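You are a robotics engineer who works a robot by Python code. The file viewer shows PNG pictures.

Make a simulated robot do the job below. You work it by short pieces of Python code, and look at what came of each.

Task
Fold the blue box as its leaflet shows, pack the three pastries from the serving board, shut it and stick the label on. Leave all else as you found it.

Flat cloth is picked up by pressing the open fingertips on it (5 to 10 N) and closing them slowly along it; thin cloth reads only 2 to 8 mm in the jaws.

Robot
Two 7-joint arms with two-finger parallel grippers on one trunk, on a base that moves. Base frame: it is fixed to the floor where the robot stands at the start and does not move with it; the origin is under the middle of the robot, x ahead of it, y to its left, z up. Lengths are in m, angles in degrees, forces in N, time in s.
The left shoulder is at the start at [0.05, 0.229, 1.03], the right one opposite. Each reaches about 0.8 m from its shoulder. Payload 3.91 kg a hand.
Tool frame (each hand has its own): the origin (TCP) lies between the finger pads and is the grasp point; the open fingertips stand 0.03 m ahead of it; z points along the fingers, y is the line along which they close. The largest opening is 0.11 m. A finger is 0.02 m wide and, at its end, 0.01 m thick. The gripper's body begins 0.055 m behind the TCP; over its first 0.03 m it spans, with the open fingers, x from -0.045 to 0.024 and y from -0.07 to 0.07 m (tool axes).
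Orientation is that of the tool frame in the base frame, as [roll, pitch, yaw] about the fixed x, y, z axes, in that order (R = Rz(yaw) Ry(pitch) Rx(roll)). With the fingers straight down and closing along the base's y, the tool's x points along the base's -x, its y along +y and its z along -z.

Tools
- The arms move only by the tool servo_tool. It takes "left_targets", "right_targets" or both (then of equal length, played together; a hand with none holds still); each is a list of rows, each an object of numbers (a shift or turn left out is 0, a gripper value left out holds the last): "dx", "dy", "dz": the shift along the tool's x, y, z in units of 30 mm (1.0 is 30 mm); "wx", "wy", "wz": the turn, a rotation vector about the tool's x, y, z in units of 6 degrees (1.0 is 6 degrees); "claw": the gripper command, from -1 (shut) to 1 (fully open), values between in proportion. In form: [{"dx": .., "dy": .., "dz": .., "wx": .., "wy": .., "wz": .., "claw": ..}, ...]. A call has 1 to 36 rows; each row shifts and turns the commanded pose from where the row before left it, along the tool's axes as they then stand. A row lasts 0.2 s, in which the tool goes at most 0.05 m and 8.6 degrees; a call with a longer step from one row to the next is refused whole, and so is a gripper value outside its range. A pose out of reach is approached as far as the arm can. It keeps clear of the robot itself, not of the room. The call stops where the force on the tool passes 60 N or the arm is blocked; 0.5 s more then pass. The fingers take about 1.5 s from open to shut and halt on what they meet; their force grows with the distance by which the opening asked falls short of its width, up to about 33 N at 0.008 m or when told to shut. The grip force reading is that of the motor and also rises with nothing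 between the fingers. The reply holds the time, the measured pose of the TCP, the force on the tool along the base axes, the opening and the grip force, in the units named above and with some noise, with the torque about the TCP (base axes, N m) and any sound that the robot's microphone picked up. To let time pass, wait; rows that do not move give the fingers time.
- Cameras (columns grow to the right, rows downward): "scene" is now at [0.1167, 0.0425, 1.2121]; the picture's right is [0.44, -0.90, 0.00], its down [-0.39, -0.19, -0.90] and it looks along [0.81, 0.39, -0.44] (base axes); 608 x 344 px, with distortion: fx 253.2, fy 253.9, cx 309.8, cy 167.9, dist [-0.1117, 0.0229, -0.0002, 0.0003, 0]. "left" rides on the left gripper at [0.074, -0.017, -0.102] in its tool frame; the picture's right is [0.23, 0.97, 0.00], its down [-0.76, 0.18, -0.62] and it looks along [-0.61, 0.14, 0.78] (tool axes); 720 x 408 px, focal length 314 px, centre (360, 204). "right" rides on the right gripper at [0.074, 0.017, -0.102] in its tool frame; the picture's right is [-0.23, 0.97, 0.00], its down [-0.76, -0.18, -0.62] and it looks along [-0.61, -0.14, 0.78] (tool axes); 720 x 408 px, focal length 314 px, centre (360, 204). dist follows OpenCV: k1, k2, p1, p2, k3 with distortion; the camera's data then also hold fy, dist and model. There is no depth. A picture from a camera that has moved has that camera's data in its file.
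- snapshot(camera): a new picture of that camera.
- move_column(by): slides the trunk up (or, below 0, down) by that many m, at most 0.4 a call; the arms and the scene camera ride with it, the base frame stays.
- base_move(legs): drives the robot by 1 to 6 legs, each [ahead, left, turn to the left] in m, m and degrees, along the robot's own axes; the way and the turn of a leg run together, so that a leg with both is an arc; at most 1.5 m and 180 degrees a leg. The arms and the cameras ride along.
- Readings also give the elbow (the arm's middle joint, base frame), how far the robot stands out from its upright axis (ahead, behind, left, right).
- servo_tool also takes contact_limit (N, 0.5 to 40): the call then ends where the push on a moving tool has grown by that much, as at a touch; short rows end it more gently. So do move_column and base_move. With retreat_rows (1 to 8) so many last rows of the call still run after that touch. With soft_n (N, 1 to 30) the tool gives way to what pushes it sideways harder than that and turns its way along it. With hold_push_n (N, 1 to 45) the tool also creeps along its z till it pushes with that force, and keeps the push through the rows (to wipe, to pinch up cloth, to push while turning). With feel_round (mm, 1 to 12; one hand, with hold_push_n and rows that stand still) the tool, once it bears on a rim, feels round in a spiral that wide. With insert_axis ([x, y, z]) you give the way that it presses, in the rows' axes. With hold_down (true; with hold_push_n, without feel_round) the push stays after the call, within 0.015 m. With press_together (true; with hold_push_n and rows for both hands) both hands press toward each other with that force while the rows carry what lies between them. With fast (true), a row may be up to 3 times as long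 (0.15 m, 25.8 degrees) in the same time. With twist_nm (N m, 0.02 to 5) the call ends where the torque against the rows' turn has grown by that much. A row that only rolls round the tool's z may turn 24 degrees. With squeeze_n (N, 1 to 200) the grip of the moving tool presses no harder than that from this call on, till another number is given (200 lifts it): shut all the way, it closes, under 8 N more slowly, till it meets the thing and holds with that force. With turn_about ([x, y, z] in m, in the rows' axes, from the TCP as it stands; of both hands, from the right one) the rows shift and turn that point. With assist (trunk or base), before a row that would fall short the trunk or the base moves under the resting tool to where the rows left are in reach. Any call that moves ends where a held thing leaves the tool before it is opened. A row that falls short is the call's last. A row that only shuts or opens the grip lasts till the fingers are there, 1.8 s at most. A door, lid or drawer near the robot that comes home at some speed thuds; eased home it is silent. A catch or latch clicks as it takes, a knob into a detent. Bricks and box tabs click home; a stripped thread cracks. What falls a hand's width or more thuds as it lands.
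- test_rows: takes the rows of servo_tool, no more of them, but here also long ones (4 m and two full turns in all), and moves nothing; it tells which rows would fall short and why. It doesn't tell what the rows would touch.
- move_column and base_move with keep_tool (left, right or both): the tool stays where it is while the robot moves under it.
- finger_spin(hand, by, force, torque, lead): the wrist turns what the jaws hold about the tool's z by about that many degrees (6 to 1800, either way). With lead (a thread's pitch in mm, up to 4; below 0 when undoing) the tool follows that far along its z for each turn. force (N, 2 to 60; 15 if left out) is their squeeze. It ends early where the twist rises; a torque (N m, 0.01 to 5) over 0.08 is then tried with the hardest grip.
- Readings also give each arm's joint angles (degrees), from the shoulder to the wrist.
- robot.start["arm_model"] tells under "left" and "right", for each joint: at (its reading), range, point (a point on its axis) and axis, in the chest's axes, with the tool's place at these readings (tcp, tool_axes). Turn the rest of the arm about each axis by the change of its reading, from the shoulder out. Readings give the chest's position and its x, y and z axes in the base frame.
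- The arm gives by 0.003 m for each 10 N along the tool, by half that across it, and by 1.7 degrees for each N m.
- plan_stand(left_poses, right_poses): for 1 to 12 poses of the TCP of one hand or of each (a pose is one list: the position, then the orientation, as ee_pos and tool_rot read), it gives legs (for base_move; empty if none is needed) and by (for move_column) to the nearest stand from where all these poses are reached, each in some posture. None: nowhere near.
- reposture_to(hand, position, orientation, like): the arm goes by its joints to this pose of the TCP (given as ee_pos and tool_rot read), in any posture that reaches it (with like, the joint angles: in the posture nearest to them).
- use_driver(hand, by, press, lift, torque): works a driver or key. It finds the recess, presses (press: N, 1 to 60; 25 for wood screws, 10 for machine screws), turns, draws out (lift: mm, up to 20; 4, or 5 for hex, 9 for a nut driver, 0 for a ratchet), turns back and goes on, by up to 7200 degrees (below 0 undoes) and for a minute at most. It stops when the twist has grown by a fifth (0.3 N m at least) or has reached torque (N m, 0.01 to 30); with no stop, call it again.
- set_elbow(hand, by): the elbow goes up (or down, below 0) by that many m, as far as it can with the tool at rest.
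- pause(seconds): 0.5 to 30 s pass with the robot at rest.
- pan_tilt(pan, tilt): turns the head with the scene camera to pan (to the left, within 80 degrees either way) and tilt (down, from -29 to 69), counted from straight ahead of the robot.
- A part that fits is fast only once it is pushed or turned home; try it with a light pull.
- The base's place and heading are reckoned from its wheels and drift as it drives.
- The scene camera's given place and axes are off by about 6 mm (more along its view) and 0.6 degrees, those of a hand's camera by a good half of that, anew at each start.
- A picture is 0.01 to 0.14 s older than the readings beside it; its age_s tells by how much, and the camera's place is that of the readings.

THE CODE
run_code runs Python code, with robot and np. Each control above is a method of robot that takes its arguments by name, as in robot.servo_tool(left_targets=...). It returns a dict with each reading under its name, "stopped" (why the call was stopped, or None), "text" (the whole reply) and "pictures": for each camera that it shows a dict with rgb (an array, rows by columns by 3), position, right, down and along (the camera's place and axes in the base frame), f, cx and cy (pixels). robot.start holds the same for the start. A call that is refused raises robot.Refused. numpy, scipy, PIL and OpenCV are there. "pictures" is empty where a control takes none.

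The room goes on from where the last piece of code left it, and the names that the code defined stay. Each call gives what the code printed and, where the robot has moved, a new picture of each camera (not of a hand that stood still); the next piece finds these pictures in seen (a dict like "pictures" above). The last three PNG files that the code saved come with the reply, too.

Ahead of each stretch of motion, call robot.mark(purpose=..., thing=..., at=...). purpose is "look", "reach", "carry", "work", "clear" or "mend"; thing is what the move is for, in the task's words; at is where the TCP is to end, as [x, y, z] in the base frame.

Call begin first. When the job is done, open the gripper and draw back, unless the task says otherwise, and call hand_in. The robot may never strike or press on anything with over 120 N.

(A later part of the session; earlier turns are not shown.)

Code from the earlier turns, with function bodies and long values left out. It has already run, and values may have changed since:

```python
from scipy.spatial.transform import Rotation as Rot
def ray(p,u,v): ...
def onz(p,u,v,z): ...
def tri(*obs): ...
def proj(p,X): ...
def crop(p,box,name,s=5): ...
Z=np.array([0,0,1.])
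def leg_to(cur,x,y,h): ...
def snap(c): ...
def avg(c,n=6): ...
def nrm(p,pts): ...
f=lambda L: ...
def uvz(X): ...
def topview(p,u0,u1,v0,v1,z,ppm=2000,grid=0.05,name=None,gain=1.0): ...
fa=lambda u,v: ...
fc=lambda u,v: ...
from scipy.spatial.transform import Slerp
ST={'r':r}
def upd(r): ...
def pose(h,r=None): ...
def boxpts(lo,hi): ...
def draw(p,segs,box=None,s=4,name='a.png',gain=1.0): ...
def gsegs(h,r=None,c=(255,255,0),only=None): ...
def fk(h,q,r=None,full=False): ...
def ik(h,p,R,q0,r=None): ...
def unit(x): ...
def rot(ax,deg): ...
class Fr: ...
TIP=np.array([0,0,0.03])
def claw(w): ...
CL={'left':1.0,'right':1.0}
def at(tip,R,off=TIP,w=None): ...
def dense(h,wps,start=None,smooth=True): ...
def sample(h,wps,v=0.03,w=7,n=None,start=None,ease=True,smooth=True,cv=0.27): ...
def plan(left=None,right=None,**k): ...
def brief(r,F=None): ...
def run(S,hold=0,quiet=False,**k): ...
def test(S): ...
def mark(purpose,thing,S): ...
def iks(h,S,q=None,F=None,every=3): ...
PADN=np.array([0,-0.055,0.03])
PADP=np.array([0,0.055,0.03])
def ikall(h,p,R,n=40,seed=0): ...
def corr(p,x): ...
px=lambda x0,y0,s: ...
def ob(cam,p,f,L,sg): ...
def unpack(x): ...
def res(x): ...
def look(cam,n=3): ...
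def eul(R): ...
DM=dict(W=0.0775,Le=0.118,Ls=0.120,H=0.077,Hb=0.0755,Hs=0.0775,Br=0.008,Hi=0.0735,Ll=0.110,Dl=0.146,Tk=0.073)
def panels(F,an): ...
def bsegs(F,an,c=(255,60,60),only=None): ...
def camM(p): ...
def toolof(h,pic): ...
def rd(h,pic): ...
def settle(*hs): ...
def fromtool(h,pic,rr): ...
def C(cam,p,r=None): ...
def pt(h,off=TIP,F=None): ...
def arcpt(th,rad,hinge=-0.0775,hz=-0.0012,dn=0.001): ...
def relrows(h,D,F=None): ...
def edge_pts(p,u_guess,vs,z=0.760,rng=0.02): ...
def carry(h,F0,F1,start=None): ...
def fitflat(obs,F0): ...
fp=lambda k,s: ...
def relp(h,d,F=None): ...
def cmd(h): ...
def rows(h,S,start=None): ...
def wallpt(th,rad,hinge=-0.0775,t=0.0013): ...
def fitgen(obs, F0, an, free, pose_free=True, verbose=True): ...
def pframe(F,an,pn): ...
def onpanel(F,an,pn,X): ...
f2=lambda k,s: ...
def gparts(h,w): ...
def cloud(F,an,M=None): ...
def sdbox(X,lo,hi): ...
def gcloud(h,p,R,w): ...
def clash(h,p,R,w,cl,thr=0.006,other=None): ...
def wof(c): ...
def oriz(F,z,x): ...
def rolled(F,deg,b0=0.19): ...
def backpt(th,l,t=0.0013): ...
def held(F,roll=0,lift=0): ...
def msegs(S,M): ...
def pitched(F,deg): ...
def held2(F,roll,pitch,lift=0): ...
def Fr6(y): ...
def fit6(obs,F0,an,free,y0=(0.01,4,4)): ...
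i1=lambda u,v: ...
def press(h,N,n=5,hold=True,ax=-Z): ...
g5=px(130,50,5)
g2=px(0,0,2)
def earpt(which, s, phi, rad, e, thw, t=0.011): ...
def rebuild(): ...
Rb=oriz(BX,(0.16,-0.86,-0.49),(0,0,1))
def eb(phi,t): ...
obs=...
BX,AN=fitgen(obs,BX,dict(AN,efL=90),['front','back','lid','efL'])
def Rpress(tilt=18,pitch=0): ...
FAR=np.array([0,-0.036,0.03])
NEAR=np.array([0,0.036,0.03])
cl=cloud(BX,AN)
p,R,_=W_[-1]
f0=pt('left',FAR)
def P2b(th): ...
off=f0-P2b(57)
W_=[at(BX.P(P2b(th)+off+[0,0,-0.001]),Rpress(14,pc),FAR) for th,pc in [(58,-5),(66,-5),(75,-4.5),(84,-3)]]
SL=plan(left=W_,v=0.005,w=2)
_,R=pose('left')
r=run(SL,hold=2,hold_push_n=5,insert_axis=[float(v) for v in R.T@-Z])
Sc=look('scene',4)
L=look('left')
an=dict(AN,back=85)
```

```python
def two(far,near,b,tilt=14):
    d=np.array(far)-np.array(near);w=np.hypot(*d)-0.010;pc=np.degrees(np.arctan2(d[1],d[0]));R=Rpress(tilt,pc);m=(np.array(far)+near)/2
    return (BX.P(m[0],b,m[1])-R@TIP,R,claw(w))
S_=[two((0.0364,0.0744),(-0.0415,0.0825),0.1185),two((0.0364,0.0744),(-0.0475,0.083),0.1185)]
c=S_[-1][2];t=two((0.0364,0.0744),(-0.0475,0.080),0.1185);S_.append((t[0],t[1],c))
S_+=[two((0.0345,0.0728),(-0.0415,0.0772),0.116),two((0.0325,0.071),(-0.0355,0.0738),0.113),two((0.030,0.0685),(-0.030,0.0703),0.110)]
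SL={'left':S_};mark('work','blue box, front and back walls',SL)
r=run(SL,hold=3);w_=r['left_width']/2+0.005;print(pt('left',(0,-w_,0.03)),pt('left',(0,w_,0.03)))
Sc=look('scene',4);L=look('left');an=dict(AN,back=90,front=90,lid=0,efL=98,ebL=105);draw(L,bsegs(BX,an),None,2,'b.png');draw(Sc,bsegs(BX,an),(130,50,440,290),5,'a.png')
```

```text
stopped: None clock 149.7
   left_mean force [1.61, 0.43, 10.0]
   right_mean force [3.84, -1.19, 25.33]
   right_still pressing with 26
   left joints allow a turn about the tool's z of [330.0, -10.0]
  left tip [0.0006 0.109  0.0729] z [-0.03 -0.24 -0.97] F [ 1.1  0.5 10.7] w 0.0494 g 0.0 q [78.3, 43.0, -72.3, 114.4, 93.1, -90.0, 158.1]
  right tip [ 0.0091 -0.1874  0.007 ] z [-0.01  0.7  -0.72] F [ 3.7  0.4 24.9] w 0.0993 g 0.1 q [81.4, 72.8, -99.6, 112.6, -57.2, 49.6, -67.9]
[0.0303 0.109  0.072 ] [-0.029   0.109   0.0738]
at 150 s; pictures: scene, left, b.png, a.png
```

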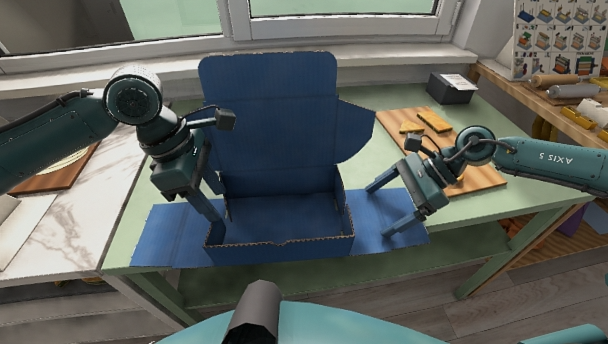

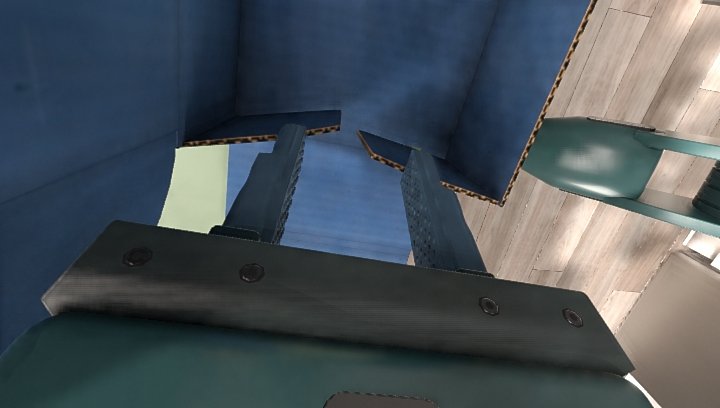

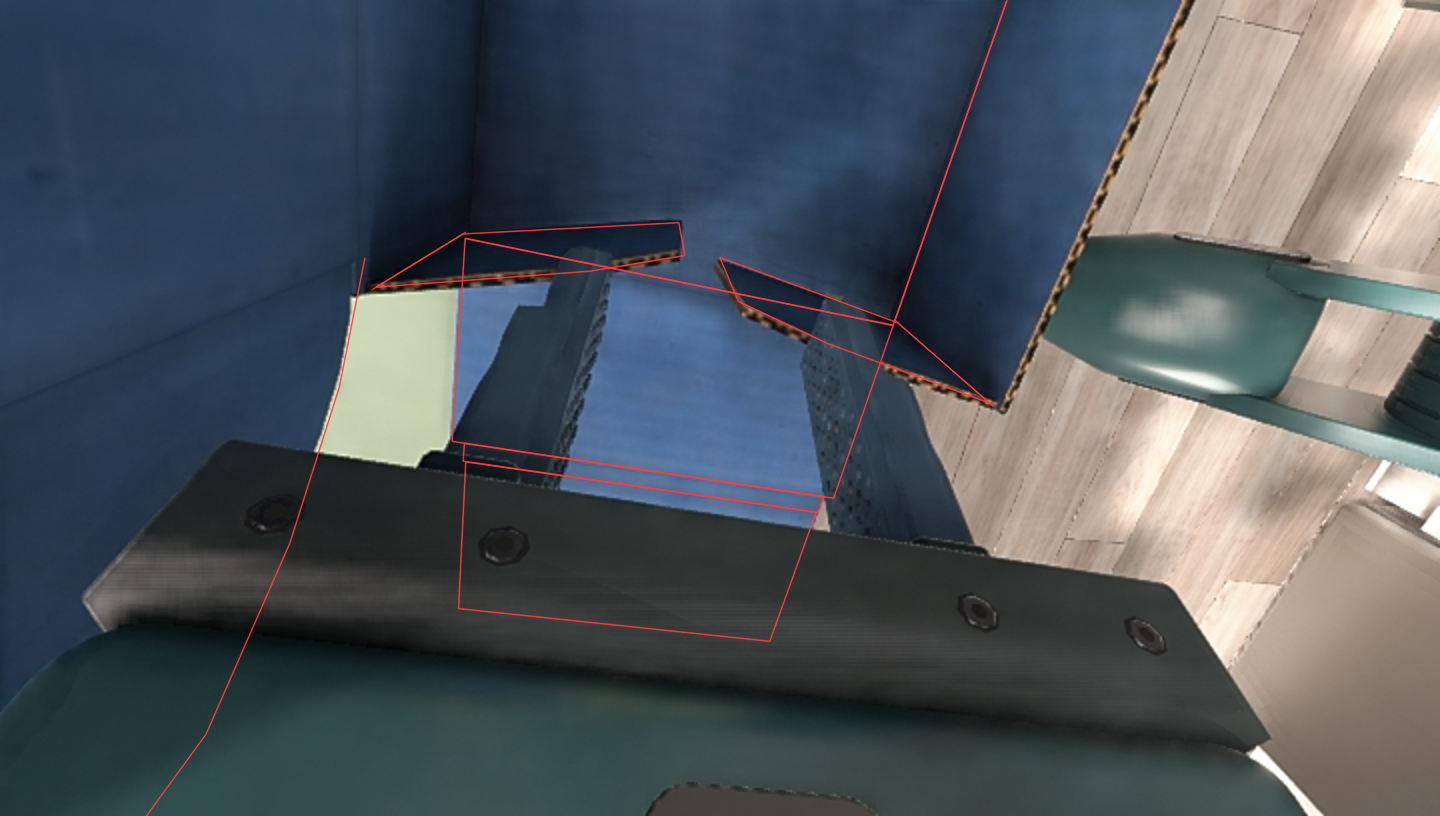

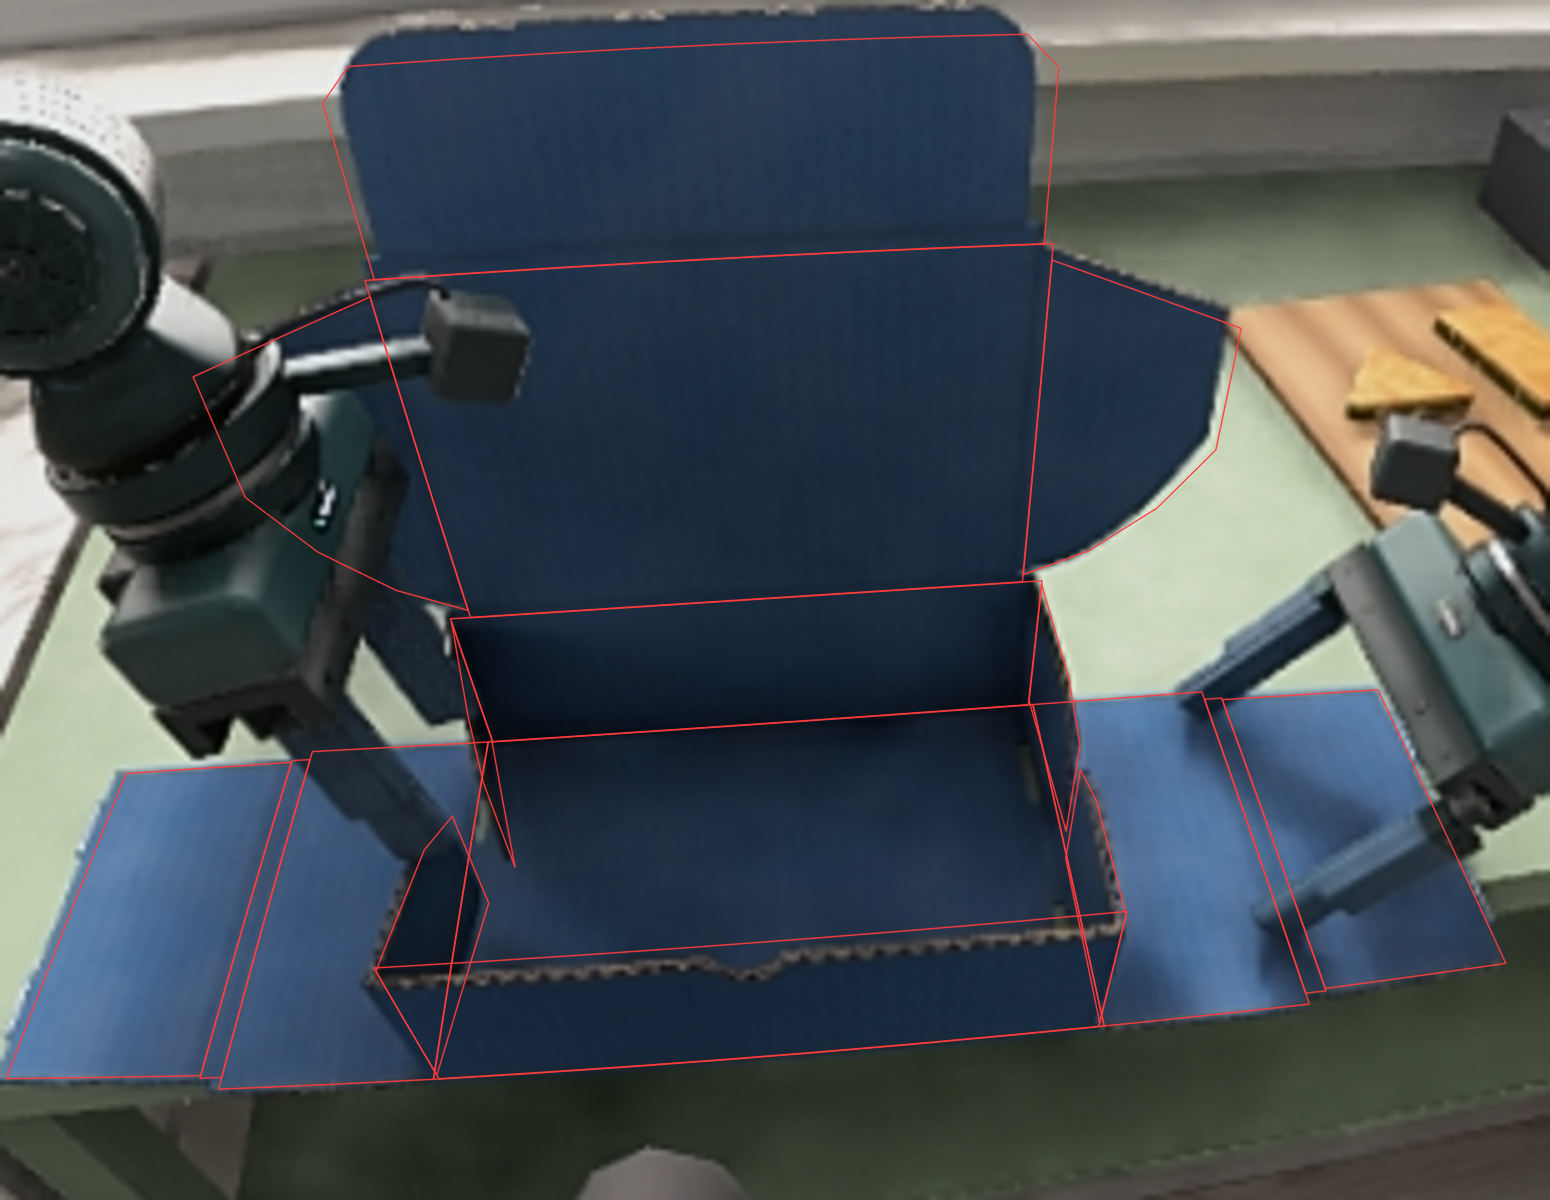

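```python
import inspect
AN.update(front=87,back=88,lid=-2,efL=98,ebL=105,efR=89,ebR=87)
print(AN); print(DM)
Sc=look('scene',4);draw(Sc,bsegs(BX,AN),(130,50,440,290),5,'a.png')
print(TIP,PADN,PADP)
Lp=look('left',2);Rp=look('right',2)
from PIL import Image
Image.fromarray(Lp['rgb'].astype(np.uint8)).resize((1440,816)).save('b.png');Image.fromarray(Rp['rgb'].astype(np.uint8)).resize((1440,816)).save('c.png')
```

```text
{'front': 87, 'back': 88, 'lid': -2, 'dR': 5.6, 'ebR': 87, 'efR': 89, 'efL': 98, 'sL': 0.7, 'ebL': 105}
{'W': 0.0775, 'Le': 0.118, 'Ls': 0.12, 'H': 0.077, 'Hb': 0.0755, 'Hs': 0.0775, 'Br': 0.008, 'Hi': 0.0735, 'Ll': 0.11, 'Dl': 0.15, 'Tk': 0.068}
[0.   0.   0.03] [ 0.    -0.055  0.03 ] [0.    0.055 0.03 ]
at 150 s; pictures: a.png, b.png, c.png
```

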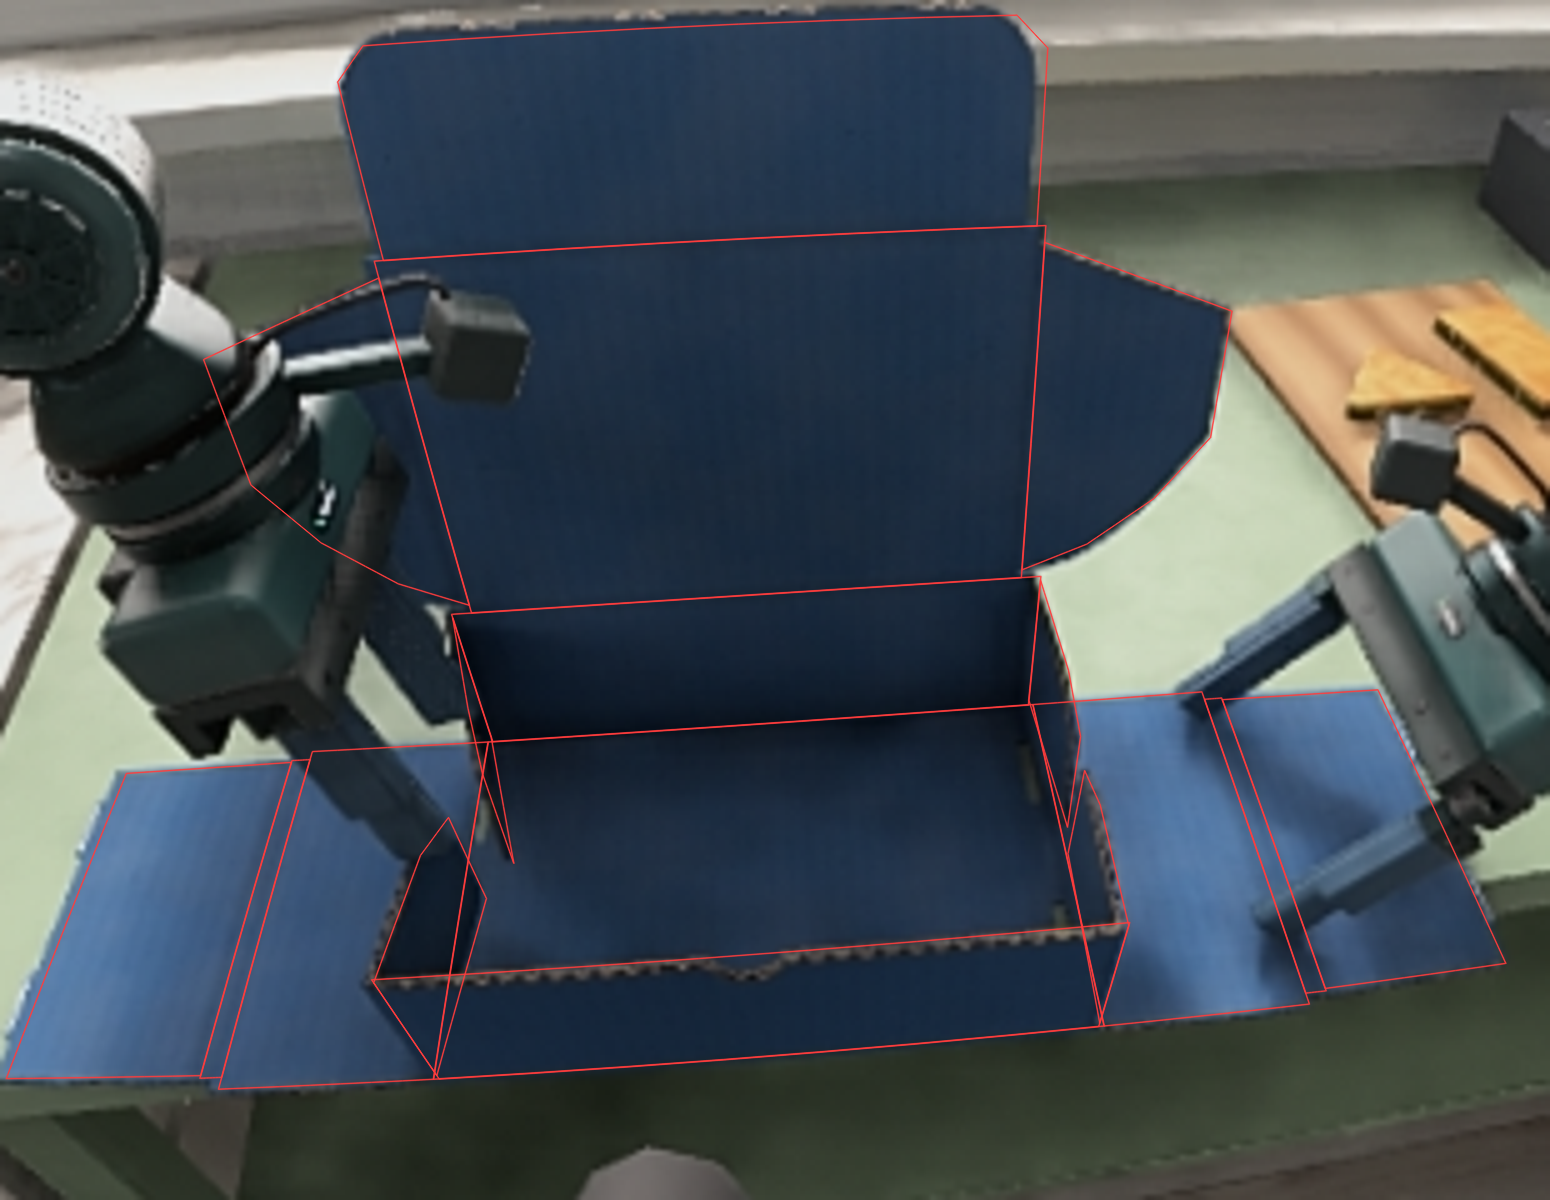

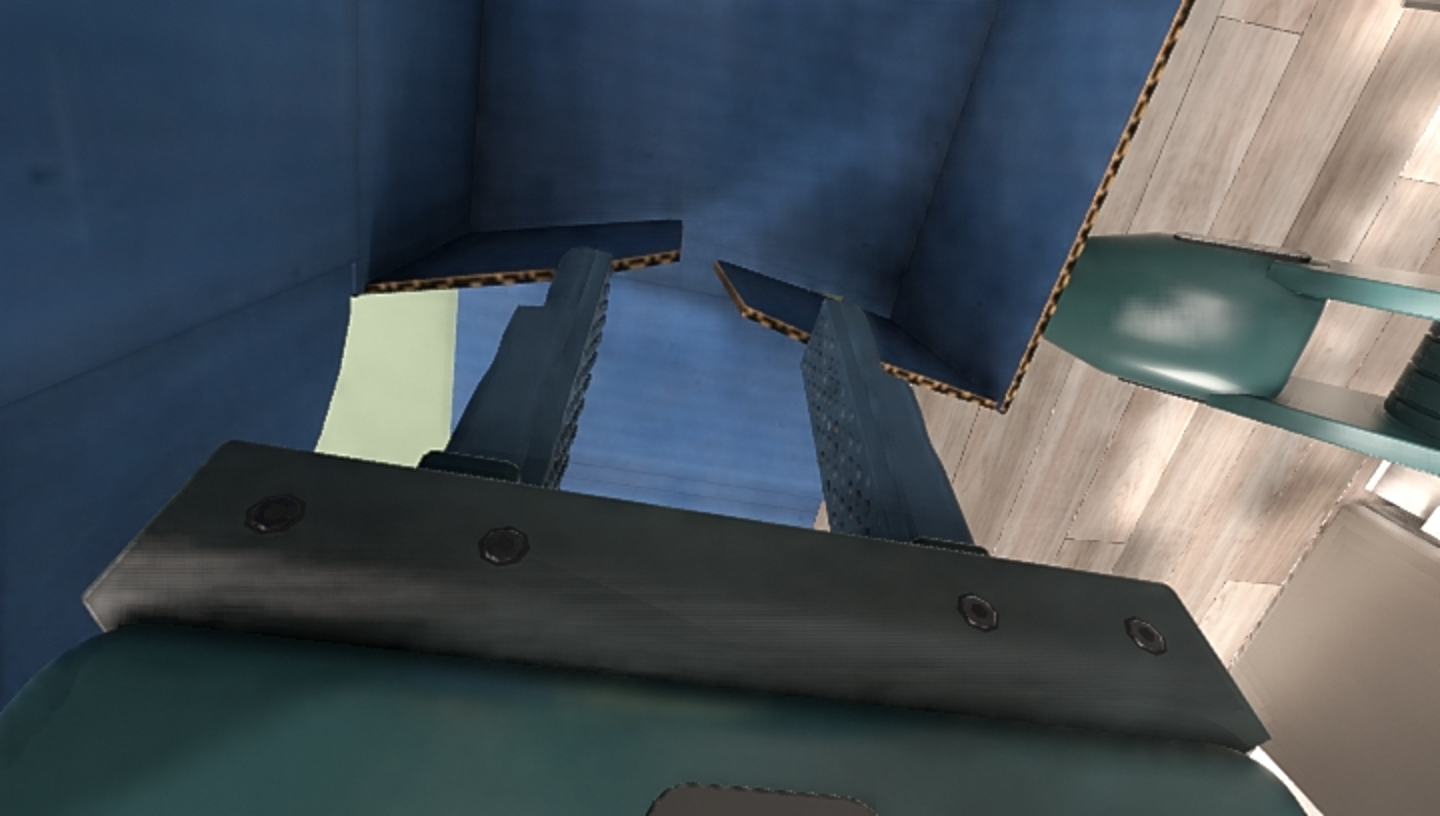

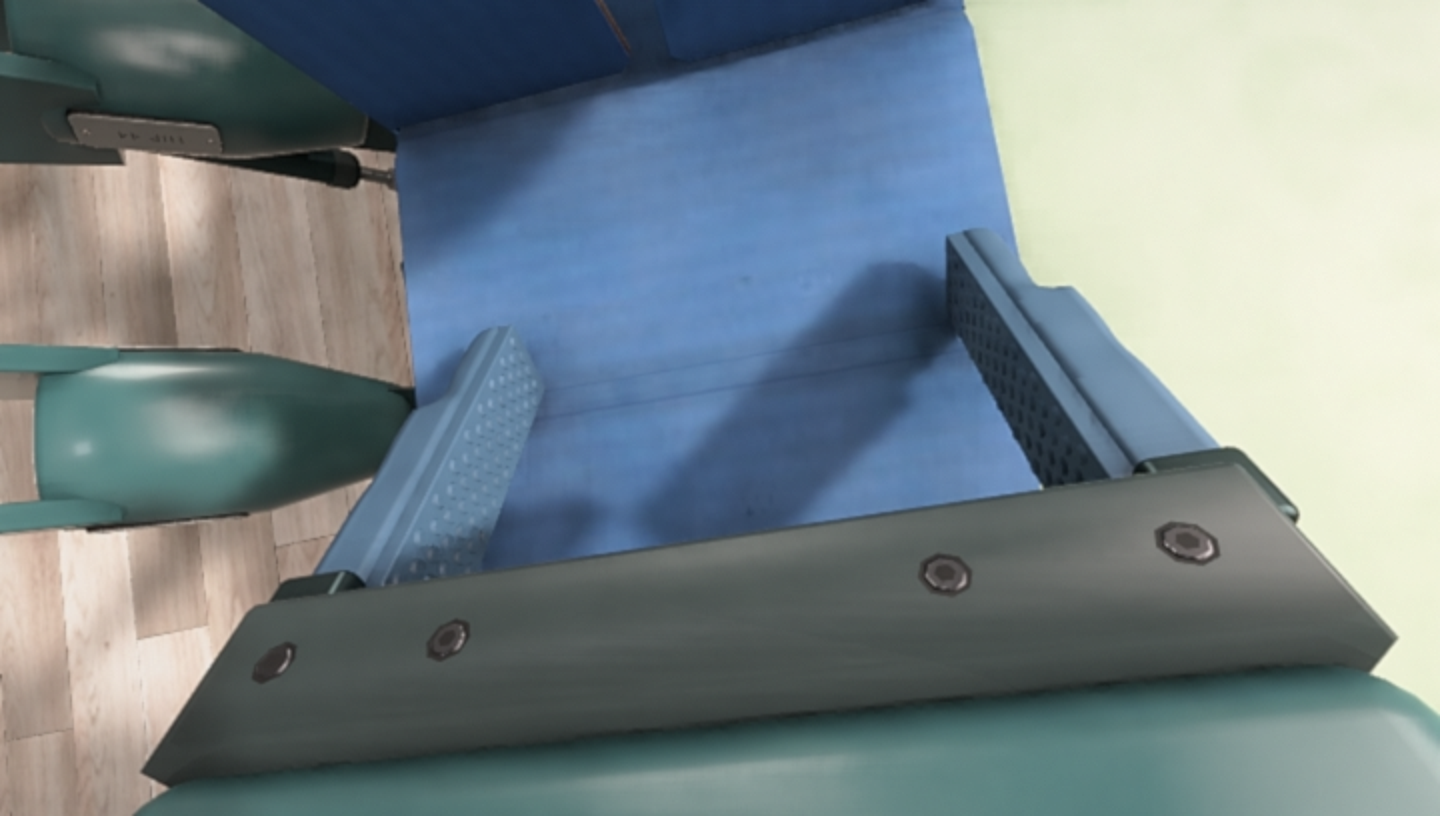

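```python
brief(ST['r'])
print(pt('left'),pt('right'))
```

```text
stopped: None clock 149.7
   left_mean force [1.61, 0.43, 10.0]
   right_mean force [3.84, -1.19, 25.33]
   right_still pressing with 26
   left joints allow a turn about the tool's z of [330.0, -10.0]
  left tip [0.0006 0.109  0.0729] z [-0.03 -0.24 -0.97] F [ 1.1  0.5 10.7] w 0.0494 g 0.0 q [78.3, 43.0, -72.3, 114.4, 93.1, -90.0, 158.1]
  right tip [ 0.0091 -0.1874  0.007 ] z [-0.01  0.7  -0.72] F [ 3.7  0.4 24.9] w 0.0993 g 0.1 q [81.4, 72.8, -99.6, 112.6, -57.2, 49.6, -67.9]
[0.0006 0.109  0.0729] [ 0.0091 -0.1874  0.007 ]
at 150 s; pictures: none, as the robot has not moved
```

```python
def Rside(tau,pi,s=-1,F=None):
    # s=-1: right side (fingers lean toward +b); camera toward the robot
    F=F or BX;t=np.radians(tau)*(-s);p=np.radians(pi)
    y=np.array([0,np.cos(t),np.sin(t)]);z=np.array([np.sin(p),np.cos(p)*np.sin(t),-np.cos(p)*np.cos(t)])
    return F.M@np.stack([np.cross(y,z),y,z],1)
W0=0.056
def outer(w,s=-1): return np.array([0,-s*(w/2+0.010),0.03])
def pol(a,r,th,s=-1): return BX.P(a,s*(0.120+r*np.cos(np.radians(th))),-0.0014+r*np.sin(np.radians(th)))
R0=pose('right')[1];R1=Rside(35,22)
Rm=Slerp([0,1],Rot.from_matrix([R0,R1]))
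wA=[at(BX.P(0.004,-0.20,0.030),Rm(0.12).as_matrix(),w=0.094),
    at(BX.P(-0.04,-0.29,0.030),Rm(0.7).as_matrix(),w=0.066),
    at(BX.P(-0.057,-0.296,0.012),R1,outer(W0),W0),
    at(BX.P(-0.057,-0.289,-0.013),R1,outer(W0),W0)]
SA=plan(right=wA,v=0.035,w=8)
print(len(SA['right']));cl=cloud(BX,AN)
for i,(p,R,c) in enumerate(SA['right']): print(i,BX.inv(p+R@TIP).round(3),round(wof(c),3),clash('right',p,R,wof(c),cl,0.012))
q=iks('right',SA['right']);test(SA)
wB=[at(pol(-0.057,0.155,-5),R1,outer(W0),W0),at(pol(-0.057,0.151,8),R1,outer(W0)),at(pol(-0.055,0.146,28),R1,outer(W0)),at(pol(-0.04,0.141,50),R1,outer(W0)),at(pol(-0.015,0.139,70),Rside(32,22),outer(W0)),at(pol(0.01,0.139,88),Rside(28,22),outer(W0))]
SB=sample('right',wB,start=SA['right'][-1][:2],v=0.022);print(len(SB));q=iks('right',SB,q)
```

```text
15
0 [ 0.008 -0.19   0.014] 0.099 {'tip/sR': 6, 'tip/brR': 5, 'tip/table': 12, 'tip/iR': 7}
1 [ 0.005 -0.197  0.029] 0.095 {}
2 [ 0.001 -0.207  0.03 ] 0.091 {}
3 [-0.005 -0.219  0.03 ] 0.087 {'tip/iR': 9}
4 [-0.011 -0.231  0.03 ] 0.084 {'tip/iR': 6}
5 [-0.017 -0.244  0.03 ] 0.08 {'tip/iR': 4}
6 [-0.024 -0.258  0.03 ] 0.076 {'tip/iR': 7}
7 [-0.031 -0.271  0.03 ] 0.072 {}
8 [-0.037 -0.283  0.03 ] 0.068 {}
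9 [-0.042 -0.294  0.03 ] 0.065 {}
10 [-0.048 -0.307  0.024] 0.062 {}
11 [-0.054 -0.319  0.013] 0.06 {}
12 [-0.057 -0.326 -0.002] 0.057 {}
13 [-0.057 -0.325 -0.022] 0.056 {'tip/iR': 11}
14 [-0.057 -0.32  -0.035] 0.056 {}
0 [ 82.  74. -99. 114. -58.  51. -69.] err 0.0 0.0 elbow [0.39 0.12 1.01]
3 [ 85.  80. -97. 120. -65.  54. -83.] err 0.0 0.0 elbow [0.35 0.11 1.02]
6 [  85.   90.  -97.  125.  -71.   53. -104.] err 0.0 0.0 elbow [0.3  0.1  1.02]
9 [  85.  101.  -99.  130.  -73.   50. -130.] err 0.0 0.0 elbow [0.24 0.11 1.03]
12 [  85.  109. -108.  129.  -72.   40. -164.] err 0.0 0.0 elbow [0.2  0.12 1.03]
14 [  83.  106. -114.  127.  -75.   32. -169.] err 0.0 0.0 elbow [0.21 0.11 1.03]
every row is in reach
17
0 [  83.  105. -114.  128.  -75.   32. -168.] err 0.0 0.0 elbow [0.22 0.11 1.03]
3 [  82.  104. -114.  129.  -79.   30. -163.] err 0.0 0.0 elbow [0.22 0.11 1.03]
6 [  85.  108. -104.  136.  -79.   40. -154.] err 0.0 0.0 elbow [0.2  0.11 1.03]
9 [  89.  104.  -96.  140.  -81.   47. -139.] err 0.0 0.0 elbow [0.23 0.11 1.03]
12 [  93.   90.  -91.  141.  -88.   53. -121.] err 0.0 0.0 elbow [0.3  0.1  1.03]
15 [  96.   74.  -89.  137.  -95.   59. -106.] err 0.0 0.0 elbow [0.38 0.12 1.04]
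16 [  97.   72.  -89.  137.  -95.   60. -104.] err 0.0 0.0 elbow [0.4  0.12 1.04]
at 150 s; pictures: scene
```

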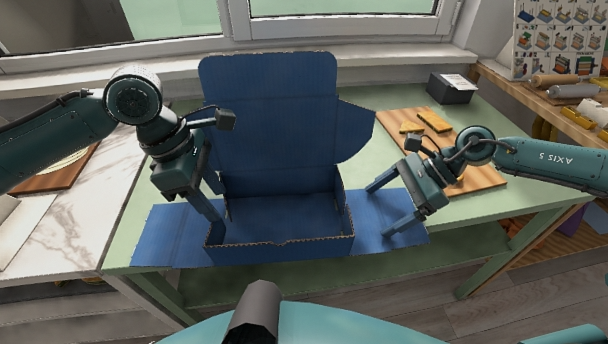

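```python
print([ (j['range']) for j in robot.start['arm_model']['right']['joints']] if 'joints' in robot.start['arm_model']['right'] else robot.start['arm_model']['right'])
for pi,sp in [(22,0),(22,12),(22,-12),(12,0),(12,12),(12,-12),(18,-15)]:
    R1=Rside(35,pi)@rot(Z,sp)
    S=sample('right',[at(BX.P(-0.04,-0.29,0.040),Slerp([0,1],Rot.from_matrix([R0,R1]))(0.7).as_matrix()),at(BX.P(-0.057,-0.289,-0.013),R1,outer(W0),W0)])
    q=np.array(ST['r']['right_joint angles'])
    for p,R,c in S: q,e,a=ik('right',p,R,q)
    print(pi,sp,q.round(0),clash('right',p,R,W0,cl,0.02),(BX.M.T@R1).T.round(2).tolist())
```

```text
{'at': [122.87, 20.02, -102.71, 95.73, -59.53, 86.87, -108.6], 'range': [[-66.0, 170.0], [-23.0, 147.0], [-147.0, 147.0], [2.0, 144.0], [-164.0, 164.0], [-115.0, 115.0], [-172.0, 172.0]], 'point': [[0.05, -0.1646, 0.0], [0.05, -0.229, 0.0], [0.1234, -0.2608, 0.0474], [0.3026, -0.3168, 0.158], [0.3498, -0.231, 0.1629], [0.4149, -0.038, 0.1518], [0.4149, -0.038, 0.0968]], 'axis': [[0.0, -1.0, 0.0], [0.5427, 0.0, -0.8399], [0.7891, -0.3424, 0.5099], [-0.4662, 0.2067, 0.8602], [0.3191, 0.9462, -0.0544], [-0.9476, 0.3196, -0.0008], [0.0008, -0.0001, -1.0]], 'slides': [False, False, False, False, False, False, False], 'tcp': [0.415, -0.038, -0.0382], 'tool_axes': [[-1.0, 0.0006, -0.0008], [0.0006, 1.0, -0.0001], [0.0008, -0.0001, -1.0]]}
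22 0 [  82.  106. -114.  127.  -74.   32. -169.] {'tip/iR': 14, 'fin/iR': 18} [[-0.93, 0.21, -0.31], [0.0, 0.82, 0.57], [0.37, 0.53, -0.76]]
22 12 [  82.  106. -114.  129.  -75.   31. -157.] {'tip/iR': 12, 'fin/iR': 17} [[-0.91, 0.38, -0.18], [0.19, 0.76, 0.62], [0.37, 0.53, -0.76]]
22 -12 [ 128.  118. -144.  128.  -90.   54. -172.] {'tip/iR': 12, 'fin/iR': 19} [[-0.91, 0.04, -0.42], [-0.19, 0.85, 0.5], [0.37, 0.53, -0.76]]
12 0 [  80.  100. -108.  122.  -68.   44. -171.] {'tip/iR': 14, 'fin/iR': 19} [[-0.98, 0.12, -0.17], [0.0, 0.82, 0.57], [0.21, 0.56, -0.8]]
12 12 [  80.  101. -108.  123.  -68.   43. -159.] {'tip/iR': 12, 'fin/iR': 19} [[-0.96, 0.29, -0.05], [0.2, 0.78, 0.6], [0.21, 0.56, -0.8]]
12 -12 [ 131.  109. -147.  123.  -82.   59. -172.] {'tip/iR': 12} [[-0.96, -0.05, -0.29], [-0.2, 0.83, 0.53], [0.21, 0.56, -0.8]]
18 -15 [ 133.  115. -147.  126.  -89.   58. -172.] {'tip/iR': 11, 'fin/iR': 20} [[-0.92, -0.04, -0.39], [-0.25, 0.84, 0.49], [0.31, 0.55, -0.78]]
at 150 s; pictures: none, as the robot has not moved
```

```python
p,R=pose('left');d=R.T@(-0.005*BX.b)/0.03/4
robot.mark(purpose='work',thing='blue box (hold it down by the left ears)',at=[float(x) for x in p-0.005*BX.b])
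rw=[dict(dx=float(d[0]),dy=float(d[1]),dz=float(d[2]),claw=CL['left'])]*4+[dict(claw=CL['left'])]*2
r=upd(robot.servo_tool(left_targets=rw,hold_push_n=28,insert_axis=[float(v) for v in R.T@-Z],hold_down=True));brief(r)
Sc=look('scene',3);draw(Sc,bsegs(BX,AN),(130,50,440,290),5,'a.png')
```

```text
stopped: None clock 151.1
   left_mean force [1.57, -2.49, 25.68]
   left_still pressing with 28
   right_mean force [5.11, -0.98, 24.99]
   right_still pressing with 26
   left joints allow a turn about the tool's z of [330.0, -10.0]
  left tip [0.0022 0.103  0.0688] z [-0.02 -0.25 -0.97] F [ 3.5 -2.3 27.1] w 0.0478 g 0.0 q [77.7, 42.4, -72.4, 114.4, 92.0, -88.9, 158.3]
  right tip [ 0.009  -0.1874  0.0071] z [-0.01  0.7  -0.71] F [ 5.5  1.4 25.3] w 0.0993 g 0.0 q [81.4, 72.7, -99.6, 112.5, -57.2, 49.5, -68.0]
at 151 s; pictures: scene, left, a.png
```

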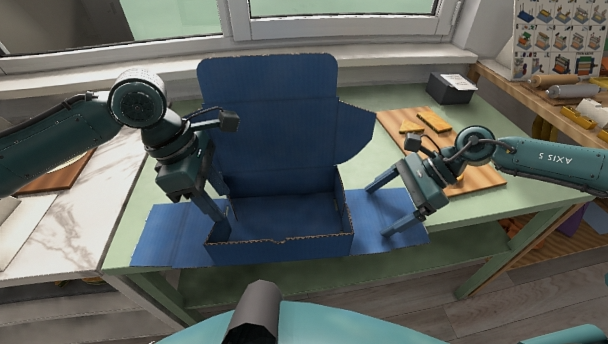

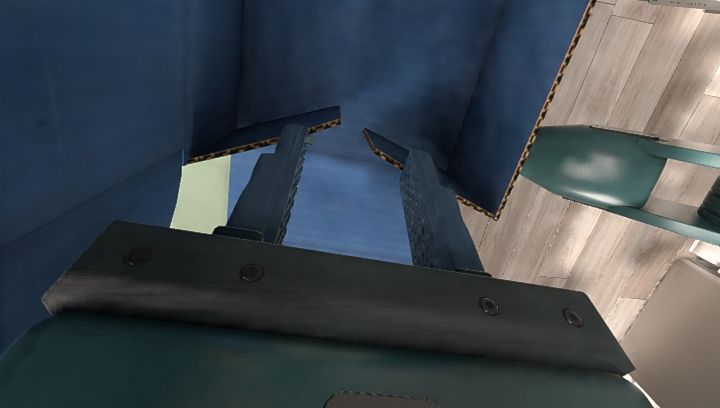

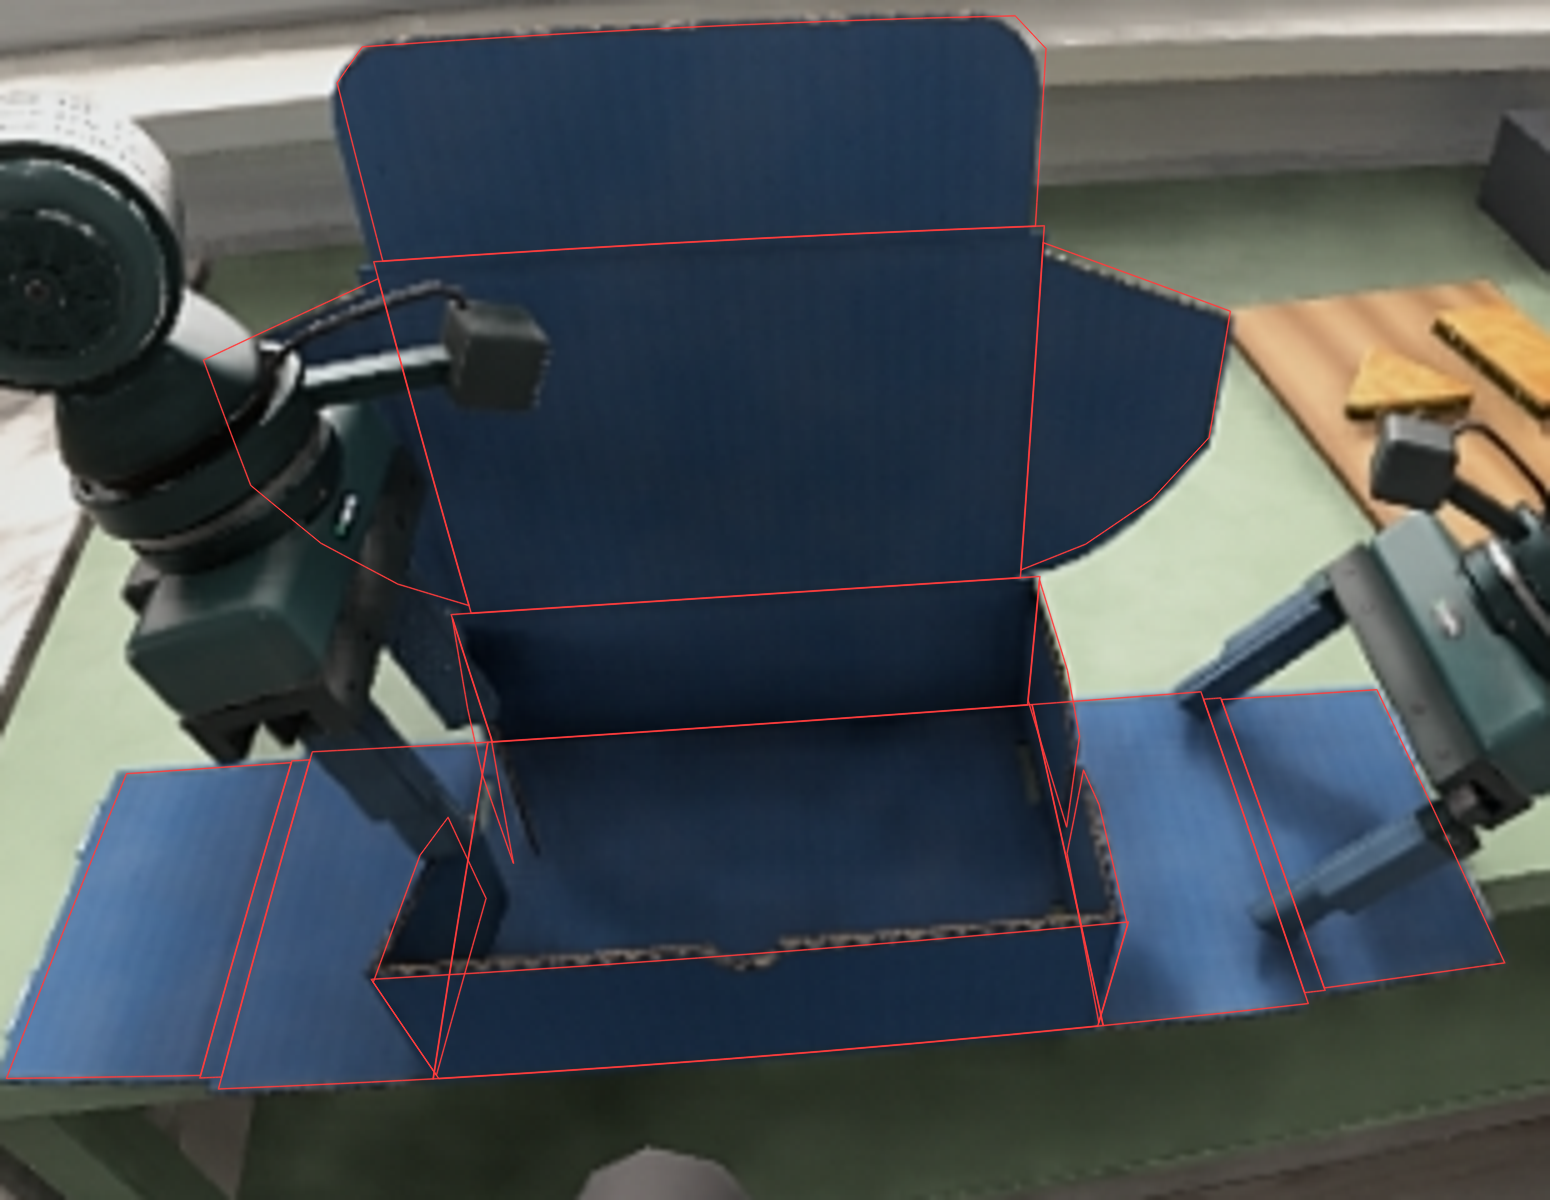

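```python
AN.update(front=90,back=90,efL=106,ebL=112)
R0=pose('right')[1];R1=Rside(35,20)@rot(Z,10)
Rm=Slerp([0,1],Rot.from_matrix([R0,R1]))
wA=[at(BX.P(0.004,-0.20,0.036),Rm(0.12).as_matrix(),w=0.094),
    at(BX.P(-0.04,-0.292,0.036),Rm(0.7).as_matrix(),w=0.066),
    at(BX.P(-0.056,-0.297,0.012),R1,outer(W0),W0),
    at(BX.P(-0.056,-0.287,-0.012),R1,outer(W0),W0)]
SA=plan(right=wA,v=0.035,w=8);cl=cloud(BX,AN)
for i,(p,R,c) in enumerate(SA['right']):
    o=clash('right',p,R,wof(c),cl,0.009)
    if o: print(i,o)
mark('reach','right side flap of the blue box',SA);r=run(SA)
Rp=look('right',2);draw(Rp,bsegs(BX,AN)+gsegs('right'),(0,0,720,408),2,'b.png')
Sc=look('scene',3);draw(Sc,bsegs(BX,AN),(200,70,510,310),5,'a.png')
```

```text
0 {'tip/brR': 9}
stopped: None clock 155.2
   left_still pressing with 28
   right joints allow a turn about the tool's z of [330.0, -10.0]
  left tip [0.0025 0.1008 0.0688] z [-0.02 -0.26 -0.97] F [ 2.4 -4.4 25.9] w 0.0478 g 0.0 q [77.8, 42.3, -72.2, 114.4, 92.3, -88.9, 158.4]
  right tip [-0.0659 -0.3188 -0.0363] z [ 0.34  0.53 -0.78] F [-0.1 -0.1  1. ] w 0.0564 g 0.0 q [79.0, 105.8, -110.1, 128.6, -75.3, 33.5, -157.5]
at 155 s; pictures: scene, right, b.png, a.png
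```

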